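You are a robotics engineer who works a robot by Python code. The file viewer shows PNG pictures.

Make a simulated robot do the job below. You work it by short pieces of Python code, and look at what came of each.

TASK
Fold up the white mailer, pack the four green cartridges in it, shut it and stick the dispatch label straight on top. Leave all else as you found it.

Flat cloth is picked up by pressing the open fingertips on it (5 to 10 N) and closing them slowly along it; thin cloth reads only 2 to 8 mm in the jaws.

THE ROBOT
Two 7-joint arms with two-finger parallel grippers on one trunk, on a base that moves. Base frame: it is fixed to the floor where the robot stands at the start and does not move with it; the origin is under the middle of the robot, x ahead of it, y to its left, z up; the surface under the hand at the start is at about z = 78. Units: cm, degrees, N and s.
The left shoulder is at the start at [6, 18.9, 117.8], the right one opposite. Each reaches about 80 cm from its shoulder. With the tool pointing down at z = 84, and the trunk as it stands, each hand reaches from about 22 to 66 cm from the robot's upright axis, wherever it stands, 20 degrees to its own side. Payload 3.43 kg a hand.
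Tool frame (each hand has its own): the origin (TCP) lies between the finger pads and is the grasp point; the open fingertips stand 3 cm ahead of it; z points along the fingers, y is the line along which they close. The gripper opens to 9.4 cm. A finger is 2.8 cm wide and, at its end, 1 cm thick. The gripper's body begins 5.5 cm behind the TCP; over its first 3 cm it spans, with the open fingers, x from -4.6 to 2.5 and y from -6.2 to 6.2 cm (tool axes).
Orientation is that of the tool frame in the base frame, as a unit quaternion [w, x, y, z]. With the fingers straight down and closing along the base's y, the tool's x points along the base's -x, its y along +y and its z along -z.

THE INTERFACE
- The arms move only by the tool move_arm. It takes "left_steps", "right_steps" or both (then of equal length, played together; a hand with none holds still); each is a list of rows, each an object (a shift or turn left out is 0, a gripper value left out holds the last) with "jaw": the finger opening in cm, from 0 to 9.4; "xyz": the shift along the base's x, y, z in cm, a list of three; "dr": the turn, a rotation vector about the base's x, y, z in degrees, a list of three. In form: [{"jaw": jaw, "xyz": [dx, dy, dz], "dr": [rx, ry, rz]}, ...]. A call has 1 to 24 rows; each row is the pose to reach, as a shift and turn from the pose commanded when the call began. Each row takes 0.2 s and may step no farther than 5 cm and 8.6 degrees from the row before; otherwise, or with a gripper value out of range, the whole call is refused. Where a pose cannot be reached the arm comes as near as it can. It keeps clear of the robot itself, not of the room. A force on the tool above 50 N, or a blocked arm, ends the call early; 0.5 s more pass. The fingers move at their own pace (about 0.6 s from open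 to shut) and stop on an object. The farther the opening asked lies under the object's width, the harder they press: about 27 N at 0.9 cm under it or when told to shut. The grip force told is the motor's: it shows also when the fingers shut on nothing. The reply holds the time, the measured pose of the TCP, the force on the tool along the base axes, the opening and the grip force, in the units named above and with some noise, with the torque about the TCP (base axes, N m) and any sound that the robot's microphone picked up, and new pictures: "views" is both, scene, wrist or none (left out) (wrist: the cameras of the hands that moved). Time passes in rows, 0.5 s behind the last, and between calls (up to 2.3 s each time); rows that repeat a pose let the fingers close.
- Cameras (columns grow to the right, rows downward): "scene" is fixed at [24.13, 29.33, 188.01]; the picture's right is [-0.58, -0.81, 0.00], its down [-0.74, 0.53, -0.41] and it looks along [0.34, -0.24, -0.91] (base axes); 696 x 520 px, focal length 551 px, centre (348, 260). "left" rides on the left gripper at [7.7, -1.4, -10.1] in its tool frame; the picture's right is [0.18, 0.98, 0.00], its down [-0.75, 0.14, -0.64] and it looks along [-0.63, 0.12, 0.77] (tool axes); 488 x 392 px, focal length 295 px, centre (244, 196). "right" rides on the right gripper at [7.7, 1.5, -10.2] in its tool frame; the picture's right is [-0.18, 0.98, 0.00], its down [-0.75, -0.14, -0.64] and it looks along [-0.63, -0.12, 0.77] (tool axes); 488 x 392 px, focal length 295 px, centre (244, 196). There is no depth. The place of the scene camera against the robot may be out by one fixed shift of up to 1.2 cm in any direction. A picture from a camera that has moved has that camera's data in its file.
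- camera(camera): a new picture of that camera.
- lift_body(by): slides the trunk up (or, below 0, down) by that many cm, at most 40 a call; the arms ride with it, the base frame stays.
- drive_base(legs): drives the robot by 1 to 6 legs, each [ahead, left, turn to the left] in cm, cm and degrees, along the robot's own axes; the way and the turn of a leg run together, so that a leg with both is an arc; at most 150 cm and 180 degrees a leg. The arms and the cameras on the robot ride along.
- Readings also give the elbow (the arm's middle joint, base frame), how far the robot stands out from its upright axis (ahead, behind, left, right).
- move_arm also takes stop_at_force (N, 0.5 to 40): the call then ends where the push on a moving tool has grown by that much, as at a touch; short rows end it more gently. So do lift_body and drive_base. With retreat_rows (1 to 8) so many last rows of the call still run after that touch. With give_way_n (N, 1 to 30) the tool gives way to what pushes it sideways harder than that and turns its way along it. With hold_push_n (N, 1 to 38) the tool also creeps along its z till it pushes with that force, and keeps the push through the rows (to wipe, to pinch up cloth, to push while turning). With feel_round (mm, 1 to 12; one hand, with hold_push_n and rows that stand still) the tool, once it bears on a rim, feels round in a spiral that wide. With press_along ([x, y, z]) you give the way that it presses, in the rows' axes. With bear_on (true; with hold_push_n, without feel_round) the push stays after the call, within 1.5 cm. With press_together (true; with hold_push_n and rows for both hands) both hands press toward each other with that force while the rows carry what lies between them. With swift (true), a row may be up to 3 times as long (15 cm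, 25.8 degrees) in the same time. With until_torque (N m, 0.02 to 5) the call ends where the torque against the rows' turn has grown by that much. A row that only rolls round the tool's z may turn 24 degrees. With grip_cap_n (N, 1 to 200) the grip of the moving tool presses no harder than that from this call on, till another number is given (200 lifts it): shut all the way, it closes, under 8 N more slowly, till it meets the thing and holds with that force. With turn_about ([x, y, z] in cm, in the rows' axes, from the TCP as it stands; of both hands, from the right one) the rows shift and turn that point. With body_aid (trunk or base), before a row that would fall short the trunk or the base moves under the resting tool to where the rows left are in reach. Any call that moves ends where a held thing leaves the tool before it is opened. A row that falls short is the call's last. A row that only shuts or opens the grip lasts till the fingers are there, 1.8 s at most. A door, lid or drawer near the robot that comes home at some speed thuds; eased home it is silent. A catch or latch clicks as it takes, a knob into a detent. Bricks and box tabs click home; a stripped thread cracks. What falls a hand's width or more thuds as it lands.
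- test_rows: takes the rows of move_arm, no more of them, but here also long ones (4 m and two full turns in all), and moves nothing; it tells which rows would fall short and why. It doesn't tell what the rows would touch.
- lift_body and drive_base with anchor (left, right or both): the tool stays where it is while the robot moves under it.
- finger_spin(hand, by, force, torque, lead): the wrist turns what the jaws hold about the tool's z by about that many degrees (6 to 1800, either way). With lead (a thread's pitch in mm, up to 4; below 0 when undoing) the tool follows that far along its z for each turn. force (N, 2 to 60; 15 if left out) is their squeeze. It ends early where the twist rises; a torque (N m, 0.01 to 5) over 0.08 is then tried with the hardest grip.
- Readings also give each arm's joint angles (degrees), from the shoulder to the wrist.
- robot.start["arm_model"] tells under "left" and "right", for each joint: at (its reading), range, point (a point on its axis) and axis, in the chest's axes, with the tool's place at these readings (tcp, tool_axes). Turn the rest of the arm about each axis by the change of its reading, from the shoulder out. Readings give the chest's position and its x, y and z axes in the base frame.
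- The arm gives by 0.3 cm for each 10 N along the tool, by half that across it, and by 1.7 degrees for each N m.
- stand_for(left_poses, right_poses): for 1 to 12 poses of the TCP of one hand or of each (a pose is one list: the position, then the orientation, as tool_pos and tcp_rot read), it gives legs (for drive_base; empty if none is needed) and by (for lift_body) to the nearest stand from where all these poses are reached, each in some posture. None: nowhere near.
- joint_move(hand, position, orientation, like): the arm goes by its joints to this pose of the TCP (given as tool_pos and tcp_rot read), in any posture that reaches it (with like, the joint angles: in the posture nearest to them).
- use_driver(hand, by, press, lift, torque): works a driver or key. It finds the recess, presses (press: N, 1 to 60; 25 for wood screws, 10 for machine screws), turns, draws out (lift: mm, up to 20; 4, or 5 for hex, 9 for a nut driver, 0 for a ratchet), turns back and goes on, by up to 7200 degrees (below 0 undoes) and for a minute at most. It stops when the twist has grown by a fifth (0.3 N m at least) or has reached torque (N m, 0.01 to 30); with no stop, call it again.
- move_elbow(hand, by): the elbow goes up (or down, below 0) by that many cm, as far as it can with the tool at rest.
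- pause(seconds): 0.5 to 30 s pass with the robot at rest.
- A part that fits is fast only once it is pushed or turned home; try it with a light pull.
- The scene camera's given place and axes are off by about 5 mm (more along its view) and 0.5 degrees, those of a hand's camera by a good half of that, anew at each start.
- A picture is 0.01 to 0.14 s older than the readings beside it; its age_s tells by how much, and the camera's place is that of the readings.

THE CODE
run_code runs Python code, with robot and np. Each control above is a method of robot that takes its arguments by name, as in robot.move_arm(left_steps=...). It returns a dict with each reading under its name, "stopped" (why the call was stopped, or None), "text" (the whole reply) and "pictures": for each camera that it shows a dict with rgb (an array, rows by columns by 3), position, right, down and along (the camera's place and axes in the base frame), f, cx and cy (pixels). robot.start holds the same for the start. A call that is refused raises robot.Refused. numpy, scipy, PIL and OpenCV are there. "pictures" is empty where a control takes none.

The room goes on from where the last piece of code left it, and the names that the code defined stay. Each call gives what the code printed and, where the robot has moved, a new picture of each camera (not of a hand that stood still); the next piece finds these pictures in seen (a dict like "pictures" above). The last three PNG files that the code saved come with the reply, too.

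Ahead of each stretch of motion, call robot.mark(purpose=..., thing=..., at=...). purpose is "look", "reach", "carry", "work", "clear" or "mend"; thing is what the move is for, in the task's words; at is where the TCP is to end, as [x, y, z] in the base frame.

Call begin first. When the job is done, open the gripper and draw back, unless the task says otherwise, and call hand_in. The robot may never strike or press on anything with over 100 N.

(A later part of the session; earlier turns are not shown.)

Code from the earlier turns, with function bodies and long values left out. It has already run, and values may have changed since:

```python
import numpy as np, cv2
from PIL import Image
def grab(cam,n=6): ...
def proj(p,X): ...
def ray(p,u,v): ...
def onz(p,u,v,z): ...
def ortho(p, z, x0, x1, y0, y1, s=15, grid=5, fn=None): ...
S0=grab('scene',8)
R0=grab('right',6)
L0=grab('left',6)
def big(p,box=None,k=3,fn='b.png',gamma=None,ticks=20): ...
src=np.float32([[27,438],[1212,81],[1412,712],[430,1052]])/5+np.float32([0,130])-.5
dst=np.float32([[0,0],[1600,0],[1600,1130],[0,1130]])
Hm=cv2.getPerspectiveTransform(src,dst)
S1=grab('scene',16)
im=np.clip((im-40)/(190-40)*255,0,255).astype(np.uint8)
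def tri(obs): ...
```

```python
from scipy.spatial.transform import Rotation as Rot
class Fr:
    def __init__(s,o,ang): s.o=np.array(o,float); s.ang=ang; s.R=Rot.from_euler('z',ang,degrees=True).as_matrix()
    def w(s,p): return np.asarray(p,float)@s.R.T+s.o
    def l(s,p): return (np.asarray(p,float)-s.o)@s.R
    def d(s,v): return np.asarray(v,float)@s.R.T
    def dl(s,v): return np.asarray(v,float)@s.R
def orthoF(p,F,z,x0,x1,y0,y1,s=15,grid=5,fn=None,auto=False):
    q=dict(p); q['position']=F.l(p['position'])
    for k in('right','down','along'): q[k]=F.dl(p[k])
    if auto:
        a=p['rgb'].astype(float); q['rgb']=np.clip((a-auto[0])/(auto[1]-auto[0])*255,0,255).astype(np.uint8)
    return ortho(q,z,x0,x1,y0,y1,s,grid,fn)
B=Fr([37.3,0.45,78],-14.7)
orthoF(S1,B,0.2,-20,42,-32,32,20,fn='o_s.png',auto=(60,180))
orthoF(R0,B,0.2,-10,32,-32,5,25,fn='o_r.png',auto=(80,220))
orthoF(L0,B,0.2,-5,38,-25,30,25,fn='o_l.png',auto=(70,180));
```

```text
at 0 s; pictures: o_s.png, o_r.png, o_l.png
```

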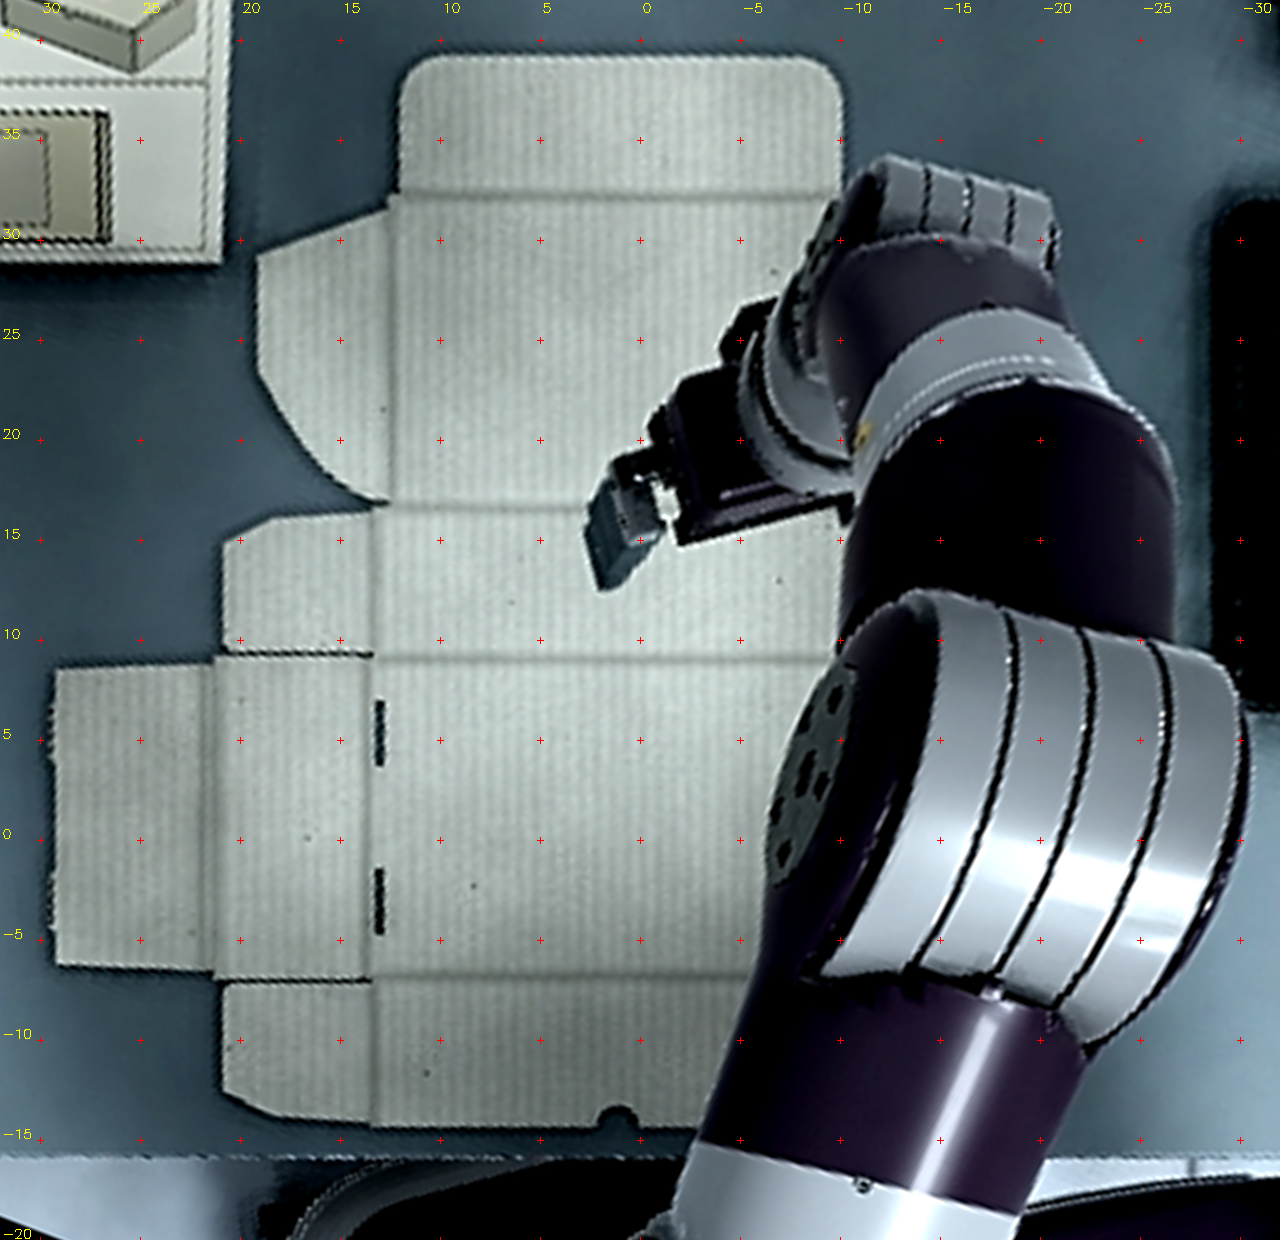

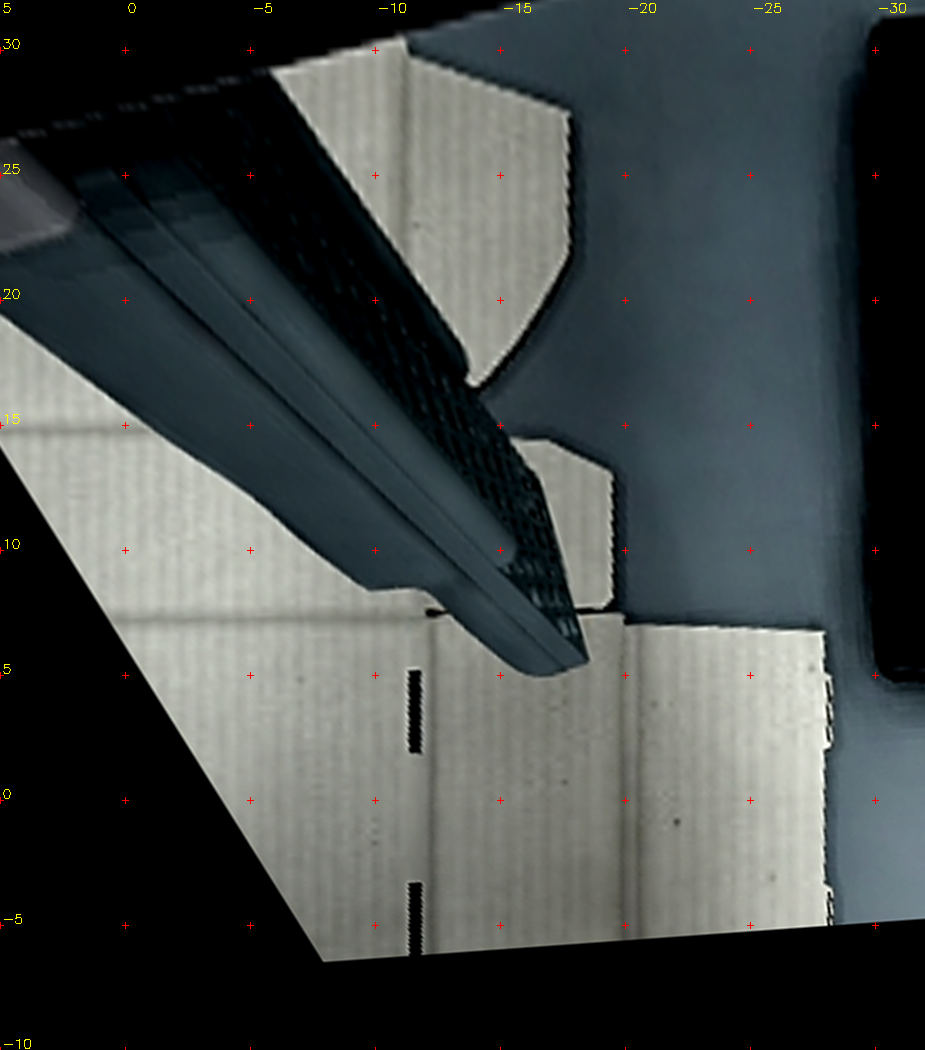

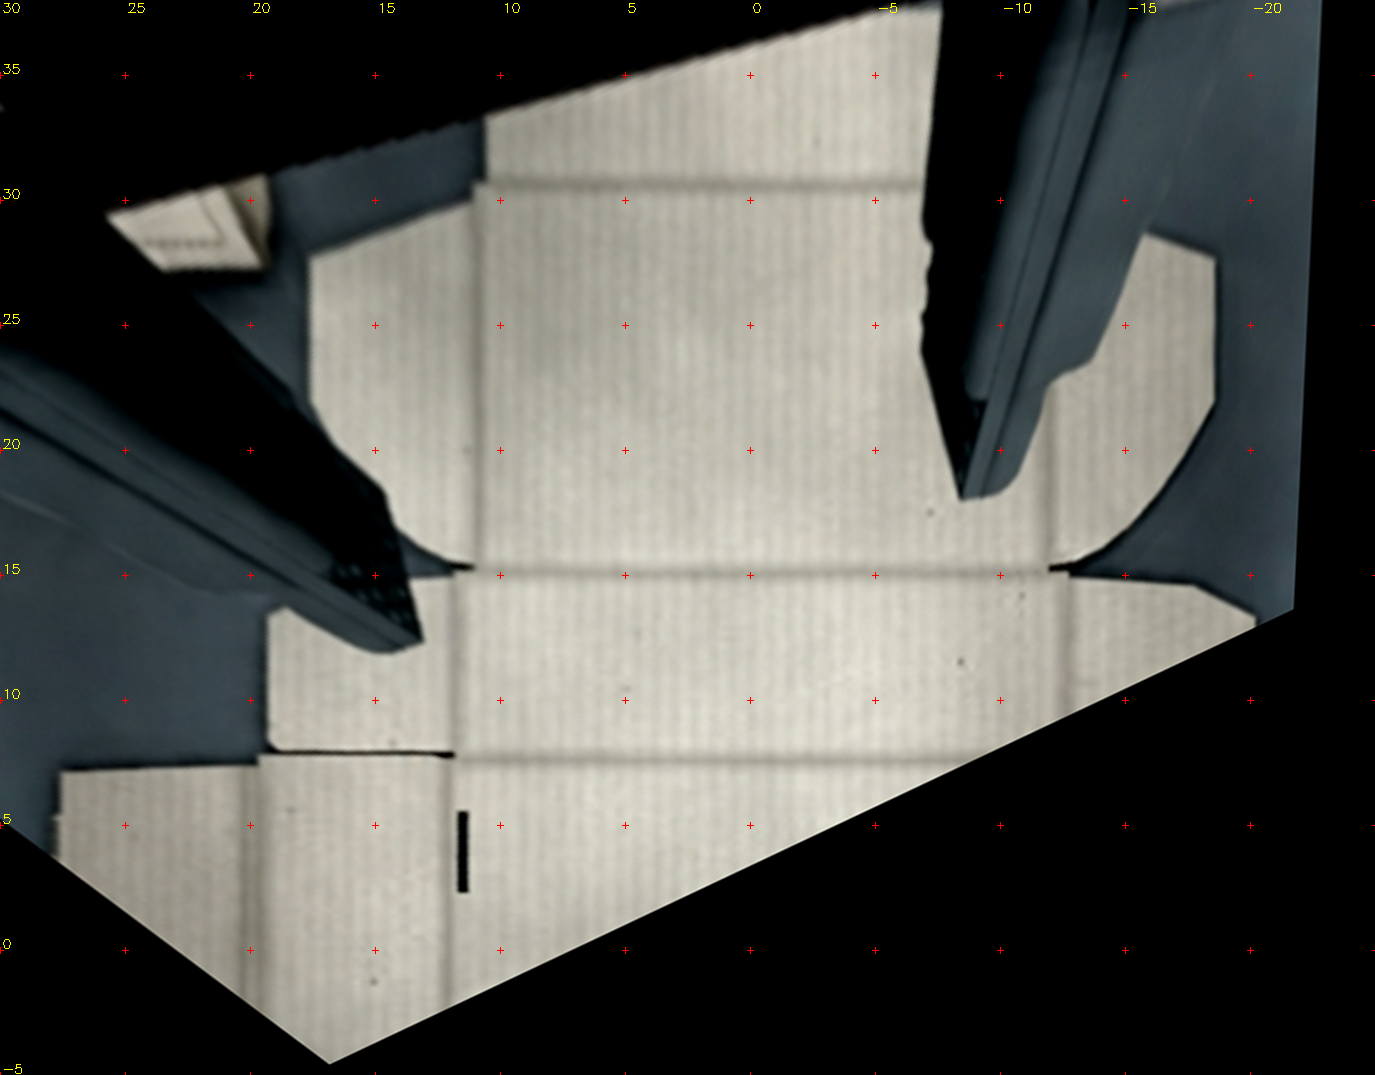

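```python
from scipy.optimize import least_squares
AM=robot.start['arm_model']
ST=dict(robot.start)
def q2R(q): return Rot.from_quat([q[1],q[2],q[3],q[0]]).as_matrix()
def R2q(R):
    q=Rot.from_matrix(R).as_quat(); return [float(q[3]),float(q[0]),float(q[1]),float(q[2])]
def rv(v): return Rot.from_rotvec(np.radians(np.asarray(v,float))).as_matrix()
def fk(h,q,st=None):
    st=st or ST; m=AM[h]
    R=np.eye(3);t=np.zeros(3);pts=[]
    for i in range(7):
        p=np.array(m['point'][i]);a=np.array(m['axis'][i]);a=a/np.linalg.norm(a)
        pts.append(R@p+t)
        Ri=rv(a*(q[i]-m['at'][i])); t=t+R@(p-Ri@p); R=R@Ri
    C=np.array(st['chest axes']).T; c=np.array(st['chest position'])
    tcp=C@(R@np.array(m['tcp'])+t)+c; Rt=C@R@np.array(m['tool_axes']).T
    return tcp,Rt,np.array(pts)@C.T+c
def ik(h,p,R,q0=None,st=None):
    q0=np.array(q0 if q0 is not None else (st or ST)[h+'_joint angles'],float)
    rg=np.array(AM[h]['range']); q0=np.clip(q0,rg[:,0]+.1,rg[:,1]-.1)
    def f(q):
        t,Rt,_=fk(h,q,st)
        return np.r_[t-p,Rot.from_matrix(Rt@R.T).as_rotvec()*30,(q-q0)*0.003]
    r=least_squares(f,q0,bounds=(rg[:,0],rg[:,1]))
    return r.x,np.linalg.norm(r.fun[:6])
for h in('left','right'):
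    print(fk(h,ST[h+'_joint angles']))
# finger outline from right cam: side face lies at tool x=+1.4
def tool_of(h,st=None):
    st=st or ST; return np.array(st[h+'_tool_pos']),q2R(st[h+'_tcp_rot'])
t,Rt=tool_of('right')
def onplane(p,u,v,p0,n):
    d=ray(p,u,v); return p['position']+d*((np.asarray(p0)-p['position'])@n)/(d@n)
for (u,v) in [(1040,325),(1075,316),(1100,317),(1120,332),(1170,400),(1218,403),(1280,480),(1420,640),(1305,655),(1450,640),(1085,418),(1265,690),(440,432),(400,436),(340,530),(298,550),(165,795)]:
    X=onplane(R0,u/3,v/3,t+Rt[:,0]*1.4,Rt[:,0]); print((u,v),(X-t)@Rt)
for (u,v) in [(1040,325),(1037,480),(1065,555),(440,432),(499,562)]:
    X=onplane(R0,u/3,v/3,t+Rt[:,1]*(4.7 if u>700 else -4.7),Rt[:,1]); print('pad',(u,v),(X-t)@Rt)
im=big(S1,(330,140,696,520),3.5,None)
for h in('left','right'):
    t,Rt,pts=fk(h,ST[h+'_joint angles'])
    for X in list(pts)+[t]+[t+Rt@np.array(a) for a in[(1.4,4.7,3),(-1.4,4.7,3),(1.4,-4.7,3),(2.5,6.2,-5.5),(-4.6,6.2,-5.5),(2.5,-6.2,-5.5),(7.7,0,-10.1)]]:
        uv=(proj(S1,X)-[330,140])*3.5; cv2.circle(im,(int(uv[0]),int(uv[1])),4,(255,0,0),-1)
Image.fromarray(im).save('b.png')
```

```text
(array([45.24, -2.14, 98.88]), array([[-1.,  0.,  0.],
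       [ 0.,  1., -0.],
       [-0., -0., -1.]]), array([[  5.98,  19.  , 107.84],
       [  5.98,  19.  , 117.84],
       [ 14.18,  14.59, 130.7 ],
       [ 27.21,   7.57, 137.41],
       [ 34.53,   3.62, 133.2 ],
       [ 45.22,  -2.13, 119.38],
       [ 45.23,  -2.14, 112.38]]))
(array([ 28.43, -29.76, 102.83]), array([[-1.,  0., -0.],
       [ 0.,  1.,  0.],
       [ 0.,  0., -1.]]), array([[  5.98, -18.76, 107.84],
       [  5.98, -18.77, 117.84],
       [  5.21, -18.39, 133.7 ],
       [ 14.77, -23.07, 145.97],
       [ 21.03, -26.14, 139.78],
       [ 28.43, -29.76, 123.33],
       [ 28.42, -29.76, 116.33]]))
(1040, 325) [1.4  4.93 2.87]
(1075, 316) [1.4  5.48 2.97]
(1100, 317) [1.4  5.8  2.79]
(1120, 332) [1.4  5.91 2.21]
(1170, 400) [1.4  5.86 0.14]
(1218, 403) [ 1.4   6.35 -0.1 ]
(1280, 480) [ 1.4   6.31 -1.86]
(1420, 640) [ 1.4   6.32 -4.44]
(1305, 655) [ 1.4   5.36 -4.45]
(1450, 640) [ 1.4   6.54 -4.49]
(1085, 418) [1.4  4.77 0.03]
(1265, 690) [ 1.4   4.87 -4.8 ]
(440, 432) [ 1.4  -4.79  2.71]
(400, 436) [ 1.4  -5.53  2.81]
(340, 530) [ 1.4  -5.65  0.19]
(298, 550) [ 1.4  -6.16 -0.17]
(165, 795) [ 1.4  -5.93 -4.44]
pad (1040, 325) [1.81 4.7  2.03]
pad (1037, 480) [-0.76  4.7   1.86]
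pad (1065, 555) [-1.03  4.7   0.24]
pad (440, 432) [ 1.5  -4.7   2.51]
pad (499, 562) [-1.25 -4.7   2.51]
at 0 s; pictures: b.png
```

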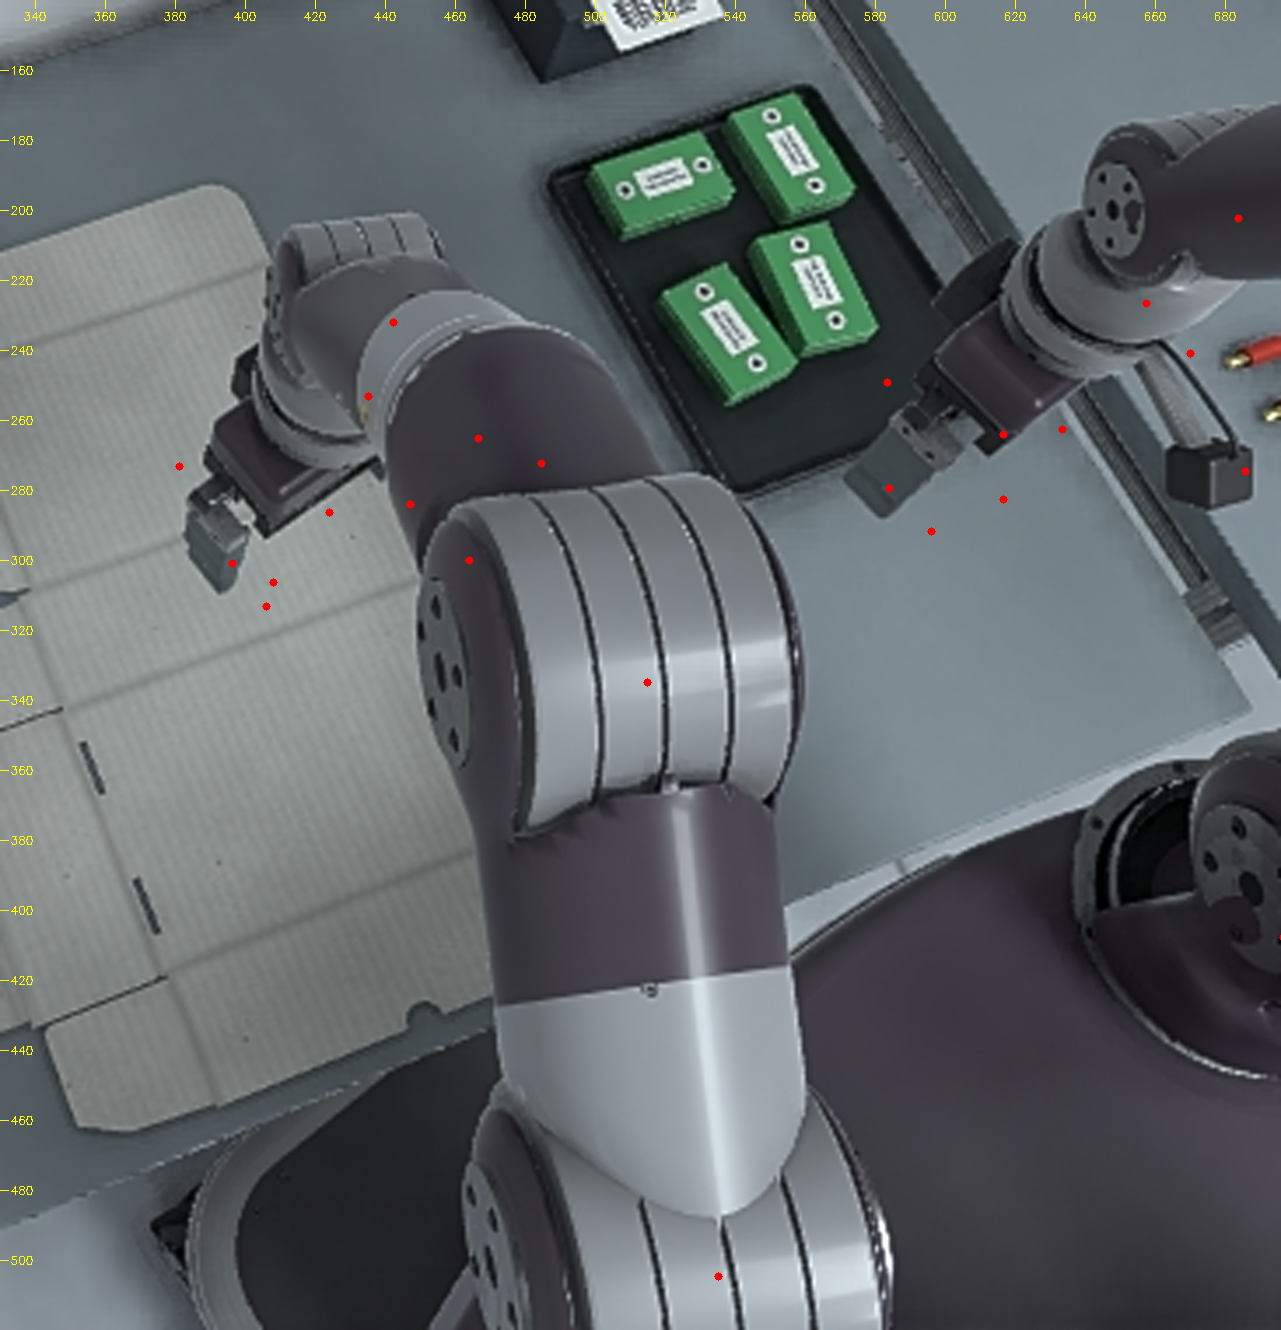

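```python
from scipy.spatial.transform import Slerp
B=Fr(B.w([-0.5,-0.1,0]),-14.7)
print(B.o)
RD=np.diag([-1.,1,-1])
def ori(yaw=0,fwd=0,left=0,F=None):
    F=F or B
    return F.R@rv([0,-fwd,0])@rv([left,0,0])@rv([0,0,yaw])@RD
def pose(pt,R,jaw,tp=(0,0,3),F=None):
    F=F or B
    return (F.w(pt)-R@np.array(tp,float),R,float(jaw))
CMD={h:(np.array(ST[h+'_tool_pos']),q2R(ST[h+'_tcp_rot']),9.4) for h in('left','right')}
def ang(Ra,Rb): return np.degrees(np.linalg.norm(Rot.from_matrix(Ra@Rb.T).as_rotvec()))
def dense(wps,step=3.0,rot=7.0,smooth=0):
    P=[];Q=[];J=[];T=[];t=0
    for a,b in zip(wps[:-1],wps[1:]):
        d=max(np.linalg.norm(b[0]-a[0])/step,ang(a[1],b[1])/rot,1e-3); n=max(1,int(np.ceil(d*10)))
        w=Rot.from_matrix(b[1]@a[1].T).as_rotvec()
        for i in range(n):
            s=i/n; P.append(a[0]+(b[0]-a[0])*s); Q.append(Rot.from_rotvec(w*s).as_matrix()@a[1]); J.append(a[2]+(b[2]-a[2])*s); T.append(t+d*s)
        t+=d
    P.append(wps[-1][0]);Q.append(wps[-1][1]);J.append(wps[-1][2]);T.append(t)
    P=np.array(P);Q=np.array(Q);J=np.array(J);T=np.array(T)
    if smooth and len(P)>4:
        P2=P.copy()
        for i in range(len(P)):
            k=min(int(smooth*10),i,len(P)-1-i); P2[i]=P[i-k:i+k+1].mean(0)
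        P=P2
    return P,Q,J,T
def ease(s,e):
    if e<=0: return s
    v=1/(1-e)
    return np.where(s<e,v*s*s/(2*e),np.where(s>1-e,1-v*(1-s)**2/(2*e),v*(s-e/2)))
def sample(D,n,e):
    P,Q,J,T=D; ts=ease(np.arange(1,n+1)/n,e)*T[-1]; ts=np.clip(ts,0,T[-1])
    sl=Slerp(T,Rot.from_matrix(Q))
    return [(np.array([np.interp(t,T,P[:,k]) for k in range(3)]),sl(t).as_matrix(),float(np.interp(t,T,J))) for t in ts]
def plan(L=None,R=None,step=3.0,rot=7.0,smooth=1.0,e=0.15,n=None,start=None):
    start=start or CMD
    D={h:dense([start[h]]+list(w),step,rot,smooth) for h,w in(('left',L),('right',R)) if w}
    n=n or max(1,int(np.ceil(max(d[3][-1] for d in D.values())/(1-e))))
    return {h:sample(d,n,e if n>3 else 0) for h,d in D.items()}
def torows(c,ps,jaw=True):
    out=[]
    for p,R,j in ps:
        r={'xyz':[float(x) for x in p-c[0]],'dr':[float(x) for x in np.degrees(Rot.from_matrix(R@c[1].T).as_rotvec())]}
        if jaw: r['jaw']=float(np.clip(j,0,9.4))
        out.append(r)
    return out
def show(r,hs=('left','right')):
    if r.get('stopped'): print('STOPPED:',r['stopped'])
    for h in hs:
        t,Rt=tool_of(h,r)
        print(h,'t%.1f'%r['time_s'],'tip',B.l(t+Rt[:,2]*3),'err',B.dl(t-CMD[h][0]),'%.1fdeg'%ang(Rt,CMD[h][1]),'F',B.dl(r[h+'_wrist_force']),'T',B.dl(r[h+'_ft_torque']),'jaw',r[h+'_opening'],r[h+'_grip_force'])
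    known=('time_s','left_','right_','trunk','robot x','stands','chest')
    for l in r['text'].split('\n'):
        if l.strip() and not l.startswith(known): print('   >',l)
def sync(h,r=None):
    t,Rt=tool_of(h,r or ST); CMD[h]=(t,Rt,CMD[h][2])
def run(pl,quiet=False,resync=False,**kw):
    global ST
    n=len(next(iter(pl.values()))); k=int(np.ceil(n/24)); m=int(np.ceil(n/k))
    for i in range(0,n,m):
        a={h+'_steps':torows(CMD[h],ps[i:i+m],jaw=any(abs(p[2]-CMD[h][2])>1e-6 for p in ps[i:i+m])) for h,ps in pl.items()}
        r=robot.move_arm(**a,**kw); ST=r
        for h,ps in pl.items(): CMD[h]=ps[min(i+m,n)-1]
        if not quiet or r['stopped']: show(r,list(pl))
        if r['stopped'] or resync:
            for h in pl: sync(h,r)
        if r['stopped']: break
    return r
def go(L=None,R=None,step=3.0,rot=7.0,smooth=1.0,e=0.15,n=None,**kw):
    return run(plan(L,R,step,rot,smooth,e,n),**kw)
def test(L=None,R=None):
    a={h+'_steps':torows(CMD[h],w) for h,w in(('left',L),('right',R)) if w}
    if len(a)==2:
        n=max(len(v) for v in a.values())
        for v in a.values(): v+= [v[-1]]*(n-len(v))
    r=robot.test_rows(**a); print(r['text']); return r
def mark(purpose,thing,p): robot.mark(purpose=purpose,thing=thing,at=[float(x) for x in p[0]])
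hA,hB,HH=7.9,12.4,7.6
Lh=pose([0.5,5.5,0.2],ori(0),9.4)
Rf=ori(90,3)
print(B.dl(Rf[:,0]),B.dl(Rf[:,1]))
def fw(th,r,v=-7.5,jaw=9.4): return pose([-hA-r*np.cos(np.radians(th)),v,r*np.sin(np.radians(th))],Rf,jaw,(0,jaw/2,3))
test(L=[pose([0.5,5.5,4],ori(0),9.4),Lh,Lh,Lh,Lh,Lh],R=[pose([-16,-7.5,4],Rf,9.4,(0,4.7,3)),fw(0,8),fw(30,7.6),fw(60,7),fw(90,6),fw(125,6)])
test(L=[pose([0.5,5.5,4],ori(0),9.4),Lh,pose([0.5,5.5,0.2],ori(0,30),9.4)])
test(R=[pose([25,-18,4],ori(0),9.4,(0,-4.7,3)),pose([25,-18,0],ori(0),9.4,(0,-4.7,3)),pose([29,-15,0],ori(70),9.4,(0,-4.7,3))])
print(robot.camera(camera='left').keys())
```

```text
[36.79  0.48 78.  ]
[-0. -1. -0.] [-1.    0.   -0.05]
right hand would fall short: row 1, 2 (row 1: the arm would meet the robot's body; short by 15.6 cm and 36.0 degrees; the last pose is in reach with the trunk moved by 10.0 cm; with body_aid the robot looks for a place from which the rows are in reach)
every row is in reach
every row is in reach
dict_keys(['stopped', 'text', 'taken', 'pictures'])
at 0 s; pictures: scene
```

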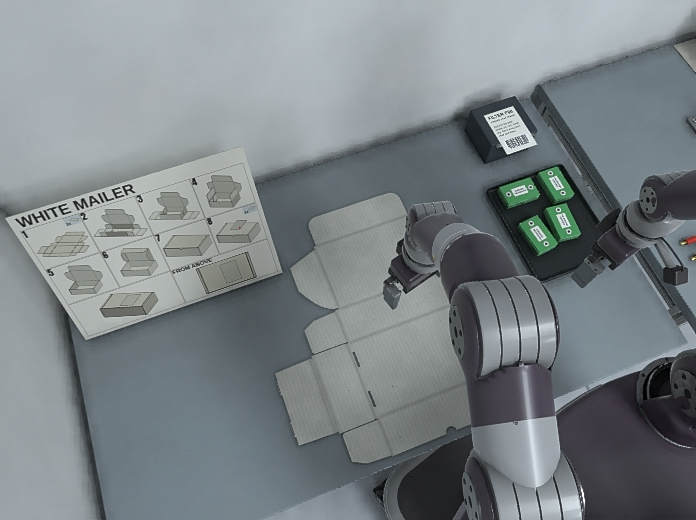

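```python
def PL(ps): return [[float(x) for x in p[0]]+R2q(p[1]) for p in ps]
Lp=[Lh,pose([0.5,5.5,0.2],ori(0,30),9.4),pose([0,28.3,0],ori(0),9.4,(0,4.7,3)),pose([-10,19,3],ori(0),0),pose([10,19,3],ori(0),0)]
Rp=[pose([-16,-7.5,4],Rf,9.4,(0,4.7,3)),fw(0,8),fw(60,7),fw(125,6),pose([25,-18,0],ori(0),9.4,(0,-4.7,3)),pose([0,-28.3,0],ori(0),9.4,(0,-4.7,3))]
print(robot.stand_for(left_poses=PL(Lp),right_poses=PL(Rp))['text'])
print(robot.stand_for(right_poses=PL(Rp[:4]))['text'])
for v in(-7.5,-10):
  for yaw in (90,):
    print(v);test(R=[pose([-10,-20,12],ori(60,3),9.4),pose([-16,v,4],Rf,9.4,(0,4.7,3)),fw(0,8,v)])
print(B.l([0.38,-0.28,0]))
orthoF(S1,B,0,-45,55,-75,50,10,fn='o_s.png');
```

```text
legs: []
by: -20.0
legs: [[0.0, -7.5, 0.0]]
by: 0.0
-7.5
right hand would fall short: row 1, 2, 3 (row 1: the arm would meet the robot's body; short by 6.4 cm and 16.0 degrees; another posture of the arm reaches the last pose; with body_aid the robot looks for a place from which the rows are in reach)
-10
right hand would fall short: row 1, 2, 3 (row 1: the arm would meet the robot's body; short by 6.4 cm and 16.0 degrees; another posture of the arm reaches the last pose; with body_aid the robot looks for a place from which the rows are in reach)
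[-35.03  -9.97 -78.  ]
at 0 s; pictures: scene, o_s.png
```

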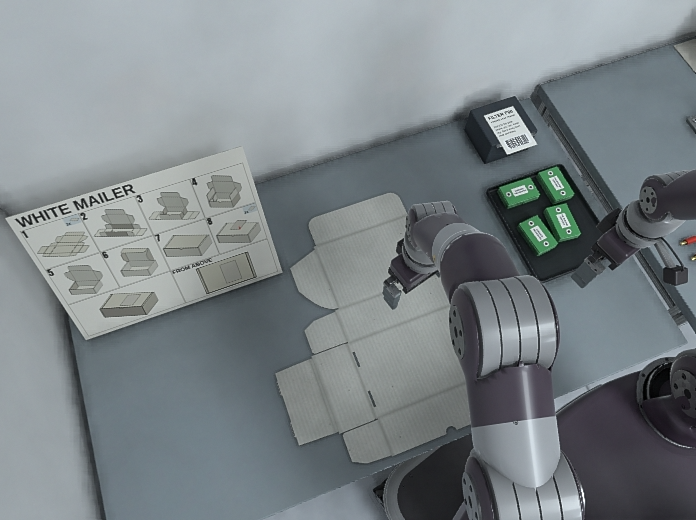

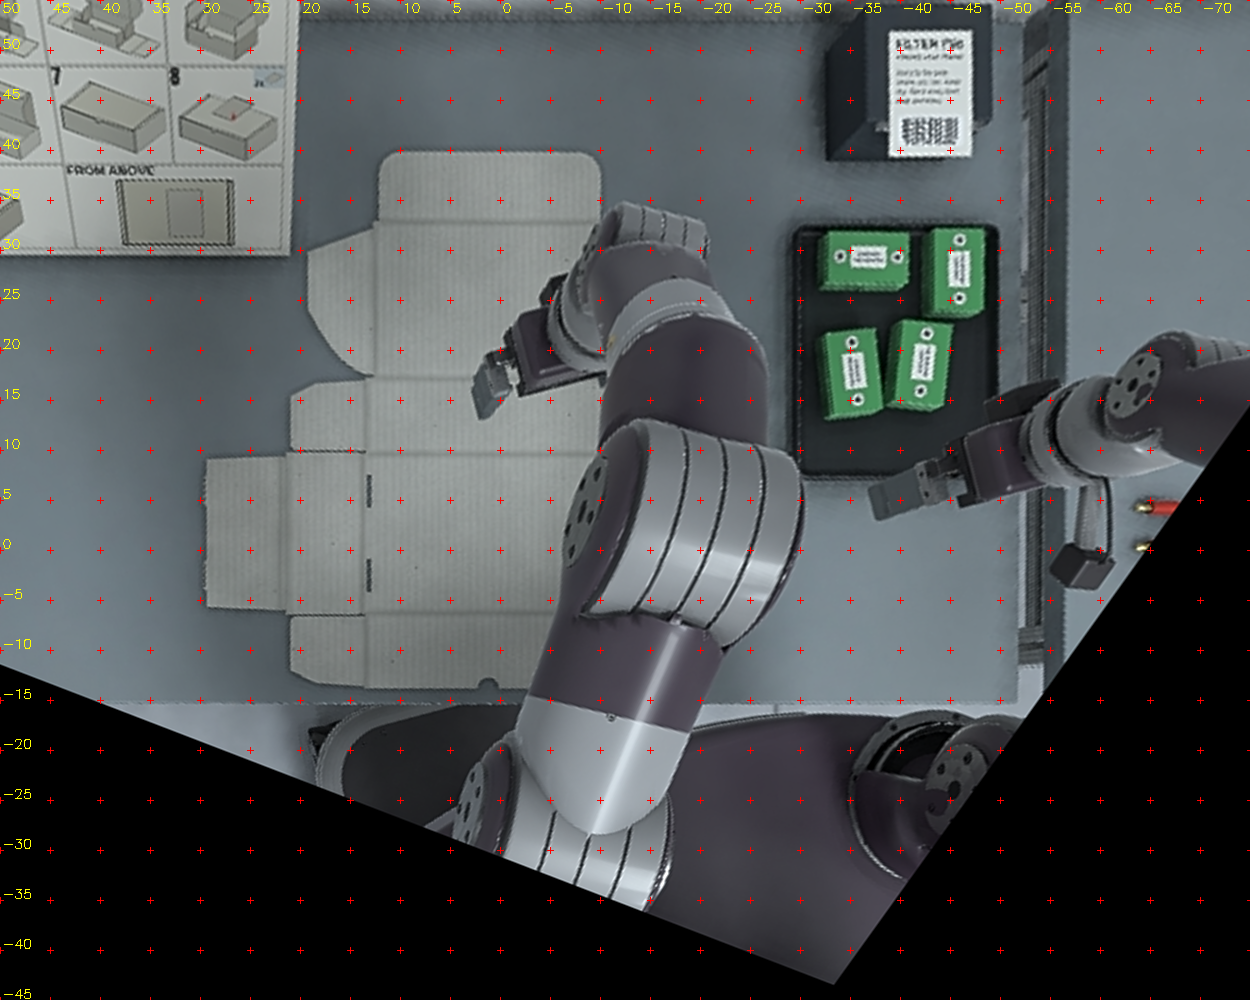

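```python
robot.mark(purpose='reach',thing='white mailer',at=[41.5,-7.5,98.8])
r=robot.drive_base(legs=[[-3.8,5.5,-14.5]]); ST=r
print(r['text'])
for h in CMD: sync(h)
print(B.l([*r['robot x, y, heading'][:2],0]))
show(r)
```

```text
time_s: 1.4
left_tool_pos: [40.39, -7.86, 98.72]
left_tcp_rot: [-0.002, 0.126, 0.992, 0.001]
left_wrist_force: [0.3, 0.0, -0.7]
left_ft_torque: [0.01, 0.02, 0.01]
left_opening: 9.42
left_grip_force: 0.1
left_joint angles: [-28.3, 36.0, 17.4, 85.2, -0.1, 41.5, 28.4]
left_elbow: [25.03, 6.51, 137.08]
right_tool_pos: [17.27, -30.35, 102.56]
right_tcp_rot: [-0.002, 0.126, 0.992, 0.002]
right_wrist_force: [0.0, 0.7, -0.5]
right_ft_torque: [0.02, -0.03, -0.02]
right_opening: 9.39
right_grip_force: 0.1
right_joint angles: [26.1, -3.0, 31.7, 124.6, 0.1, 26.7, -26.2]
right_elbow: [5.51, -20.25, 145.64]
trunk travel left (down, up): [-75.0, 24.0]
robot x, y, heading: [-3.4, 6.35, -14.5]
stands out: [50.9, 26.3, 27.6, 36.3]
chest position: [-2.8, 5.7, 117.7]
chest axes: [[0.9681, -0.2505, -0.0023], [0.2505, 0.9681, 0.0017], [0.0018, -0.0022, 1.0]]
[-40.36  -4.52 -78.  ]
left t1.4 tip [ 5.58 -7.15 17.72] err [0. 0. 0.] 0.0deg F [ 0.29  0.08 -0.7 ] T [0.   0.02 0.01] jaw 9.42 0.1
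right t1.4 tip [-11.07 -34.76  21.56] err [0. 0. 0.] 0.0deg F [-0.18  0.68 -0.5 ] T [ 0.03 -0.02 -0.02] jaw 9.39 0.1
at 1 s; pictures: scene, right, left
```

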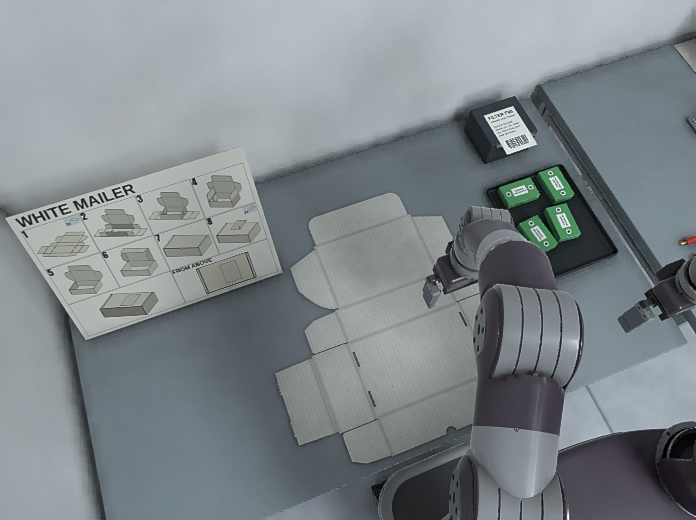

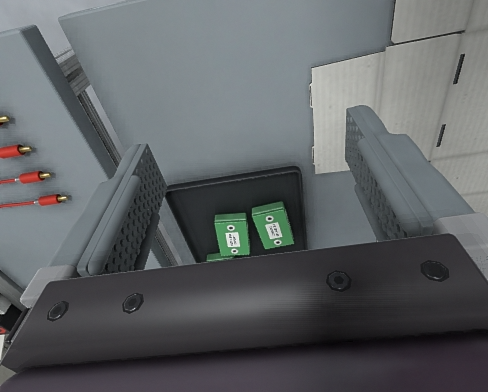

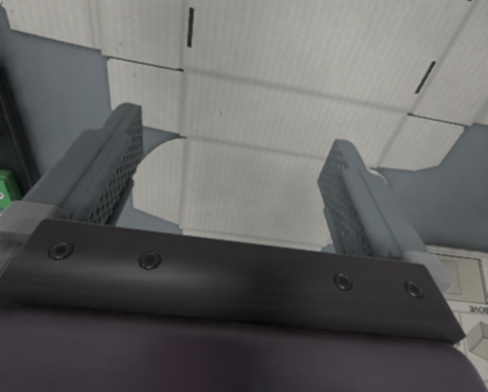

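```python
def hinge(T,p,axis,a):
    R=rv(np.array(axis,float)*a); p=np.array(p,float)
    M=np.eye(4);M[:3,:3]=R;M[:3,3]=p-R@p
    return T@M
A0=dict(f=0,b=0,lid=0,flap=0,wL=0,wR=0,efL=0,efR=0,ebL=0,ebR=0,sL=0,sR=0,t1L=0,t1R=0,t2L=0,t2R=0)
ZT=0.15
def boxT(A):
    A={**A0,**A};I=np.eye(4);T={'base':I}
    T['f']=hinge(I,[-7.9,0,ZT],[0,1,0],A['f']);T['b']=hinge(I,[7.9,0,ZT],[0,-1,0],A['b'])
    T['lid']=hinge(T['b'],[15.45,0,ZT],[0,-1,0],A['lid']);T['flap']=hinge(T['lid'],[31.0,0,ZT],[0,-1,0],A['flap'])
    for s,n in((1,'L'),(-1,'R')):
        T['w'+n]=hinge(T['lid'],[0,11.4*s,ZT],[s,0,0],A['w'+n])
        T['ef'+n]=hinge(T['f'],[0,12.2*s,ZT],[s,0,0],A['ef'+n]);T['eb'+n]=hinge(T['b'],[0,12.2*s,ZT],[s,0,0],A['eb'+n])
        T['s'+n]=hinge(I,[0,12.4*s,ZT],[s,0,0],A['s'+n]);T['t1'+n]=hinge(T['s'+n],[0,20.05*s,ZT],[s,0,0],A['t1'+n]);T['t2'+n]=hinge(T['t1'+n],[0,20.65*s,ZT],[s,0,0],A['t2'+n])
    return T
POLY={'base':[(-7.9,-12.4),(7.9,-12.4),(7.9,12.4),(-7.9,12.4)],'f':[(-7.9,-12.2),(-15.45,-12.2),(-15.45,12.2),(-7.9,12.2)],'b':[(7.9,-12.2),(15.45,-12.2),(15.45,12.2),(7.9,12.2)],
'lid':[(15.45,-11.4),(31,-11.4),(31,11.4),(15.45,11.4)],'flap':[(31,-11.05),(36.2,-11.05),(37.5,-10.5),(38.05,-9.1),(38.05,9.1),(37.5,10.5),(36.2,11.05),(31,11.05)]}
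for s,n in((1,'L'),(-1,'R')):
    POLY['w'+n]=[(15.45+a,s*(11.4+w)) for a,w in[(0.3,0),(0.45,1.2),(1.2,2.6),(2.8,4.3),(6.7,6.6),(12.5,6.6),(14.8,0)]]
    for k,d in(('ef',-1),('eb',1)): POLY[k+n]=[(d*(7.9+a),s*(12.2+w)) for a,w in[(0.3,0),(0.35,7.45),(5.85,7.45),(7.05,5.0),(7.35,0)]]
    POLY['s'+n]=[(-8.1,s*12.4),(-8.1,s*20.05),(8.1,s*20.05),(8.1,s*12.4)]
    POLY['t1'+n]=[(-7.7,s*20.05),(-7.7,s*20.65),(7.7,s*20.65),(7.7,s*20.05)]
    POLY['t2'+n]=[(-7.7,s*20.65),(-7.4,s*28.05),(7.4,s*28.05),(7.7,s*20.65)]
def bp(A,name,uv,dz=0):
    T=boxT(A)[name]; uv=np.atleast_2d(np.array(uv,float))
    return np.squeeze((np.c_[uv,np.full(len(uv),ZT+dz),np.ones(len(uv))]@T.T)[:,:3])
def line3(im,p,a,b,k,off,col):
    X=np.linspace(a,b,12); z=(X-p['position'])@p['along']; X=X[z>0.5]
    if len(X)<2: return
    uv=(proj(p,X)-off)*k
    cv2.polylines(im,[np.clip(uv*16,-1e6,1e6).astype(np.int32)],False,col,1,cv2.LINE_AA,4)
def over(p,A={},box=None,k=2.5,fn=None,F=None,gamma=None):
    F=F or B
    im=big(p,box,k,None,gamma); off=np.array(box[:2]) if box else np.zeros(2)
    for n,pl in POLY.items():
        X=F.w(bp(A,n,pl))
        for i in range(len(X)): line3(im,p,X[i],X[(i+1)%len(X)],k,off,(255,40,40))
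    for s in(1,-1):
        for d in(1,-1): line3(im,p,F.w([d*2.6,s*11.8,ZT]),F.w([d*5.85,s*11.8,ZT]),k,off,(0,255,255))
    if fn: Image.fromarray(im).save(fn)
    return im
S2=grab('scene',6);R1=grab('right',4);L1=grab('left',4)
over(S2,{},(260,170,540,480),4,'s.png');over(R1,{},(280,0,488,200),5,'r.png');over(L1,{},(0,0,488,260),3,'l.png');
```

```text
at 1 s; pictures: s.png, r.png, l.png
```

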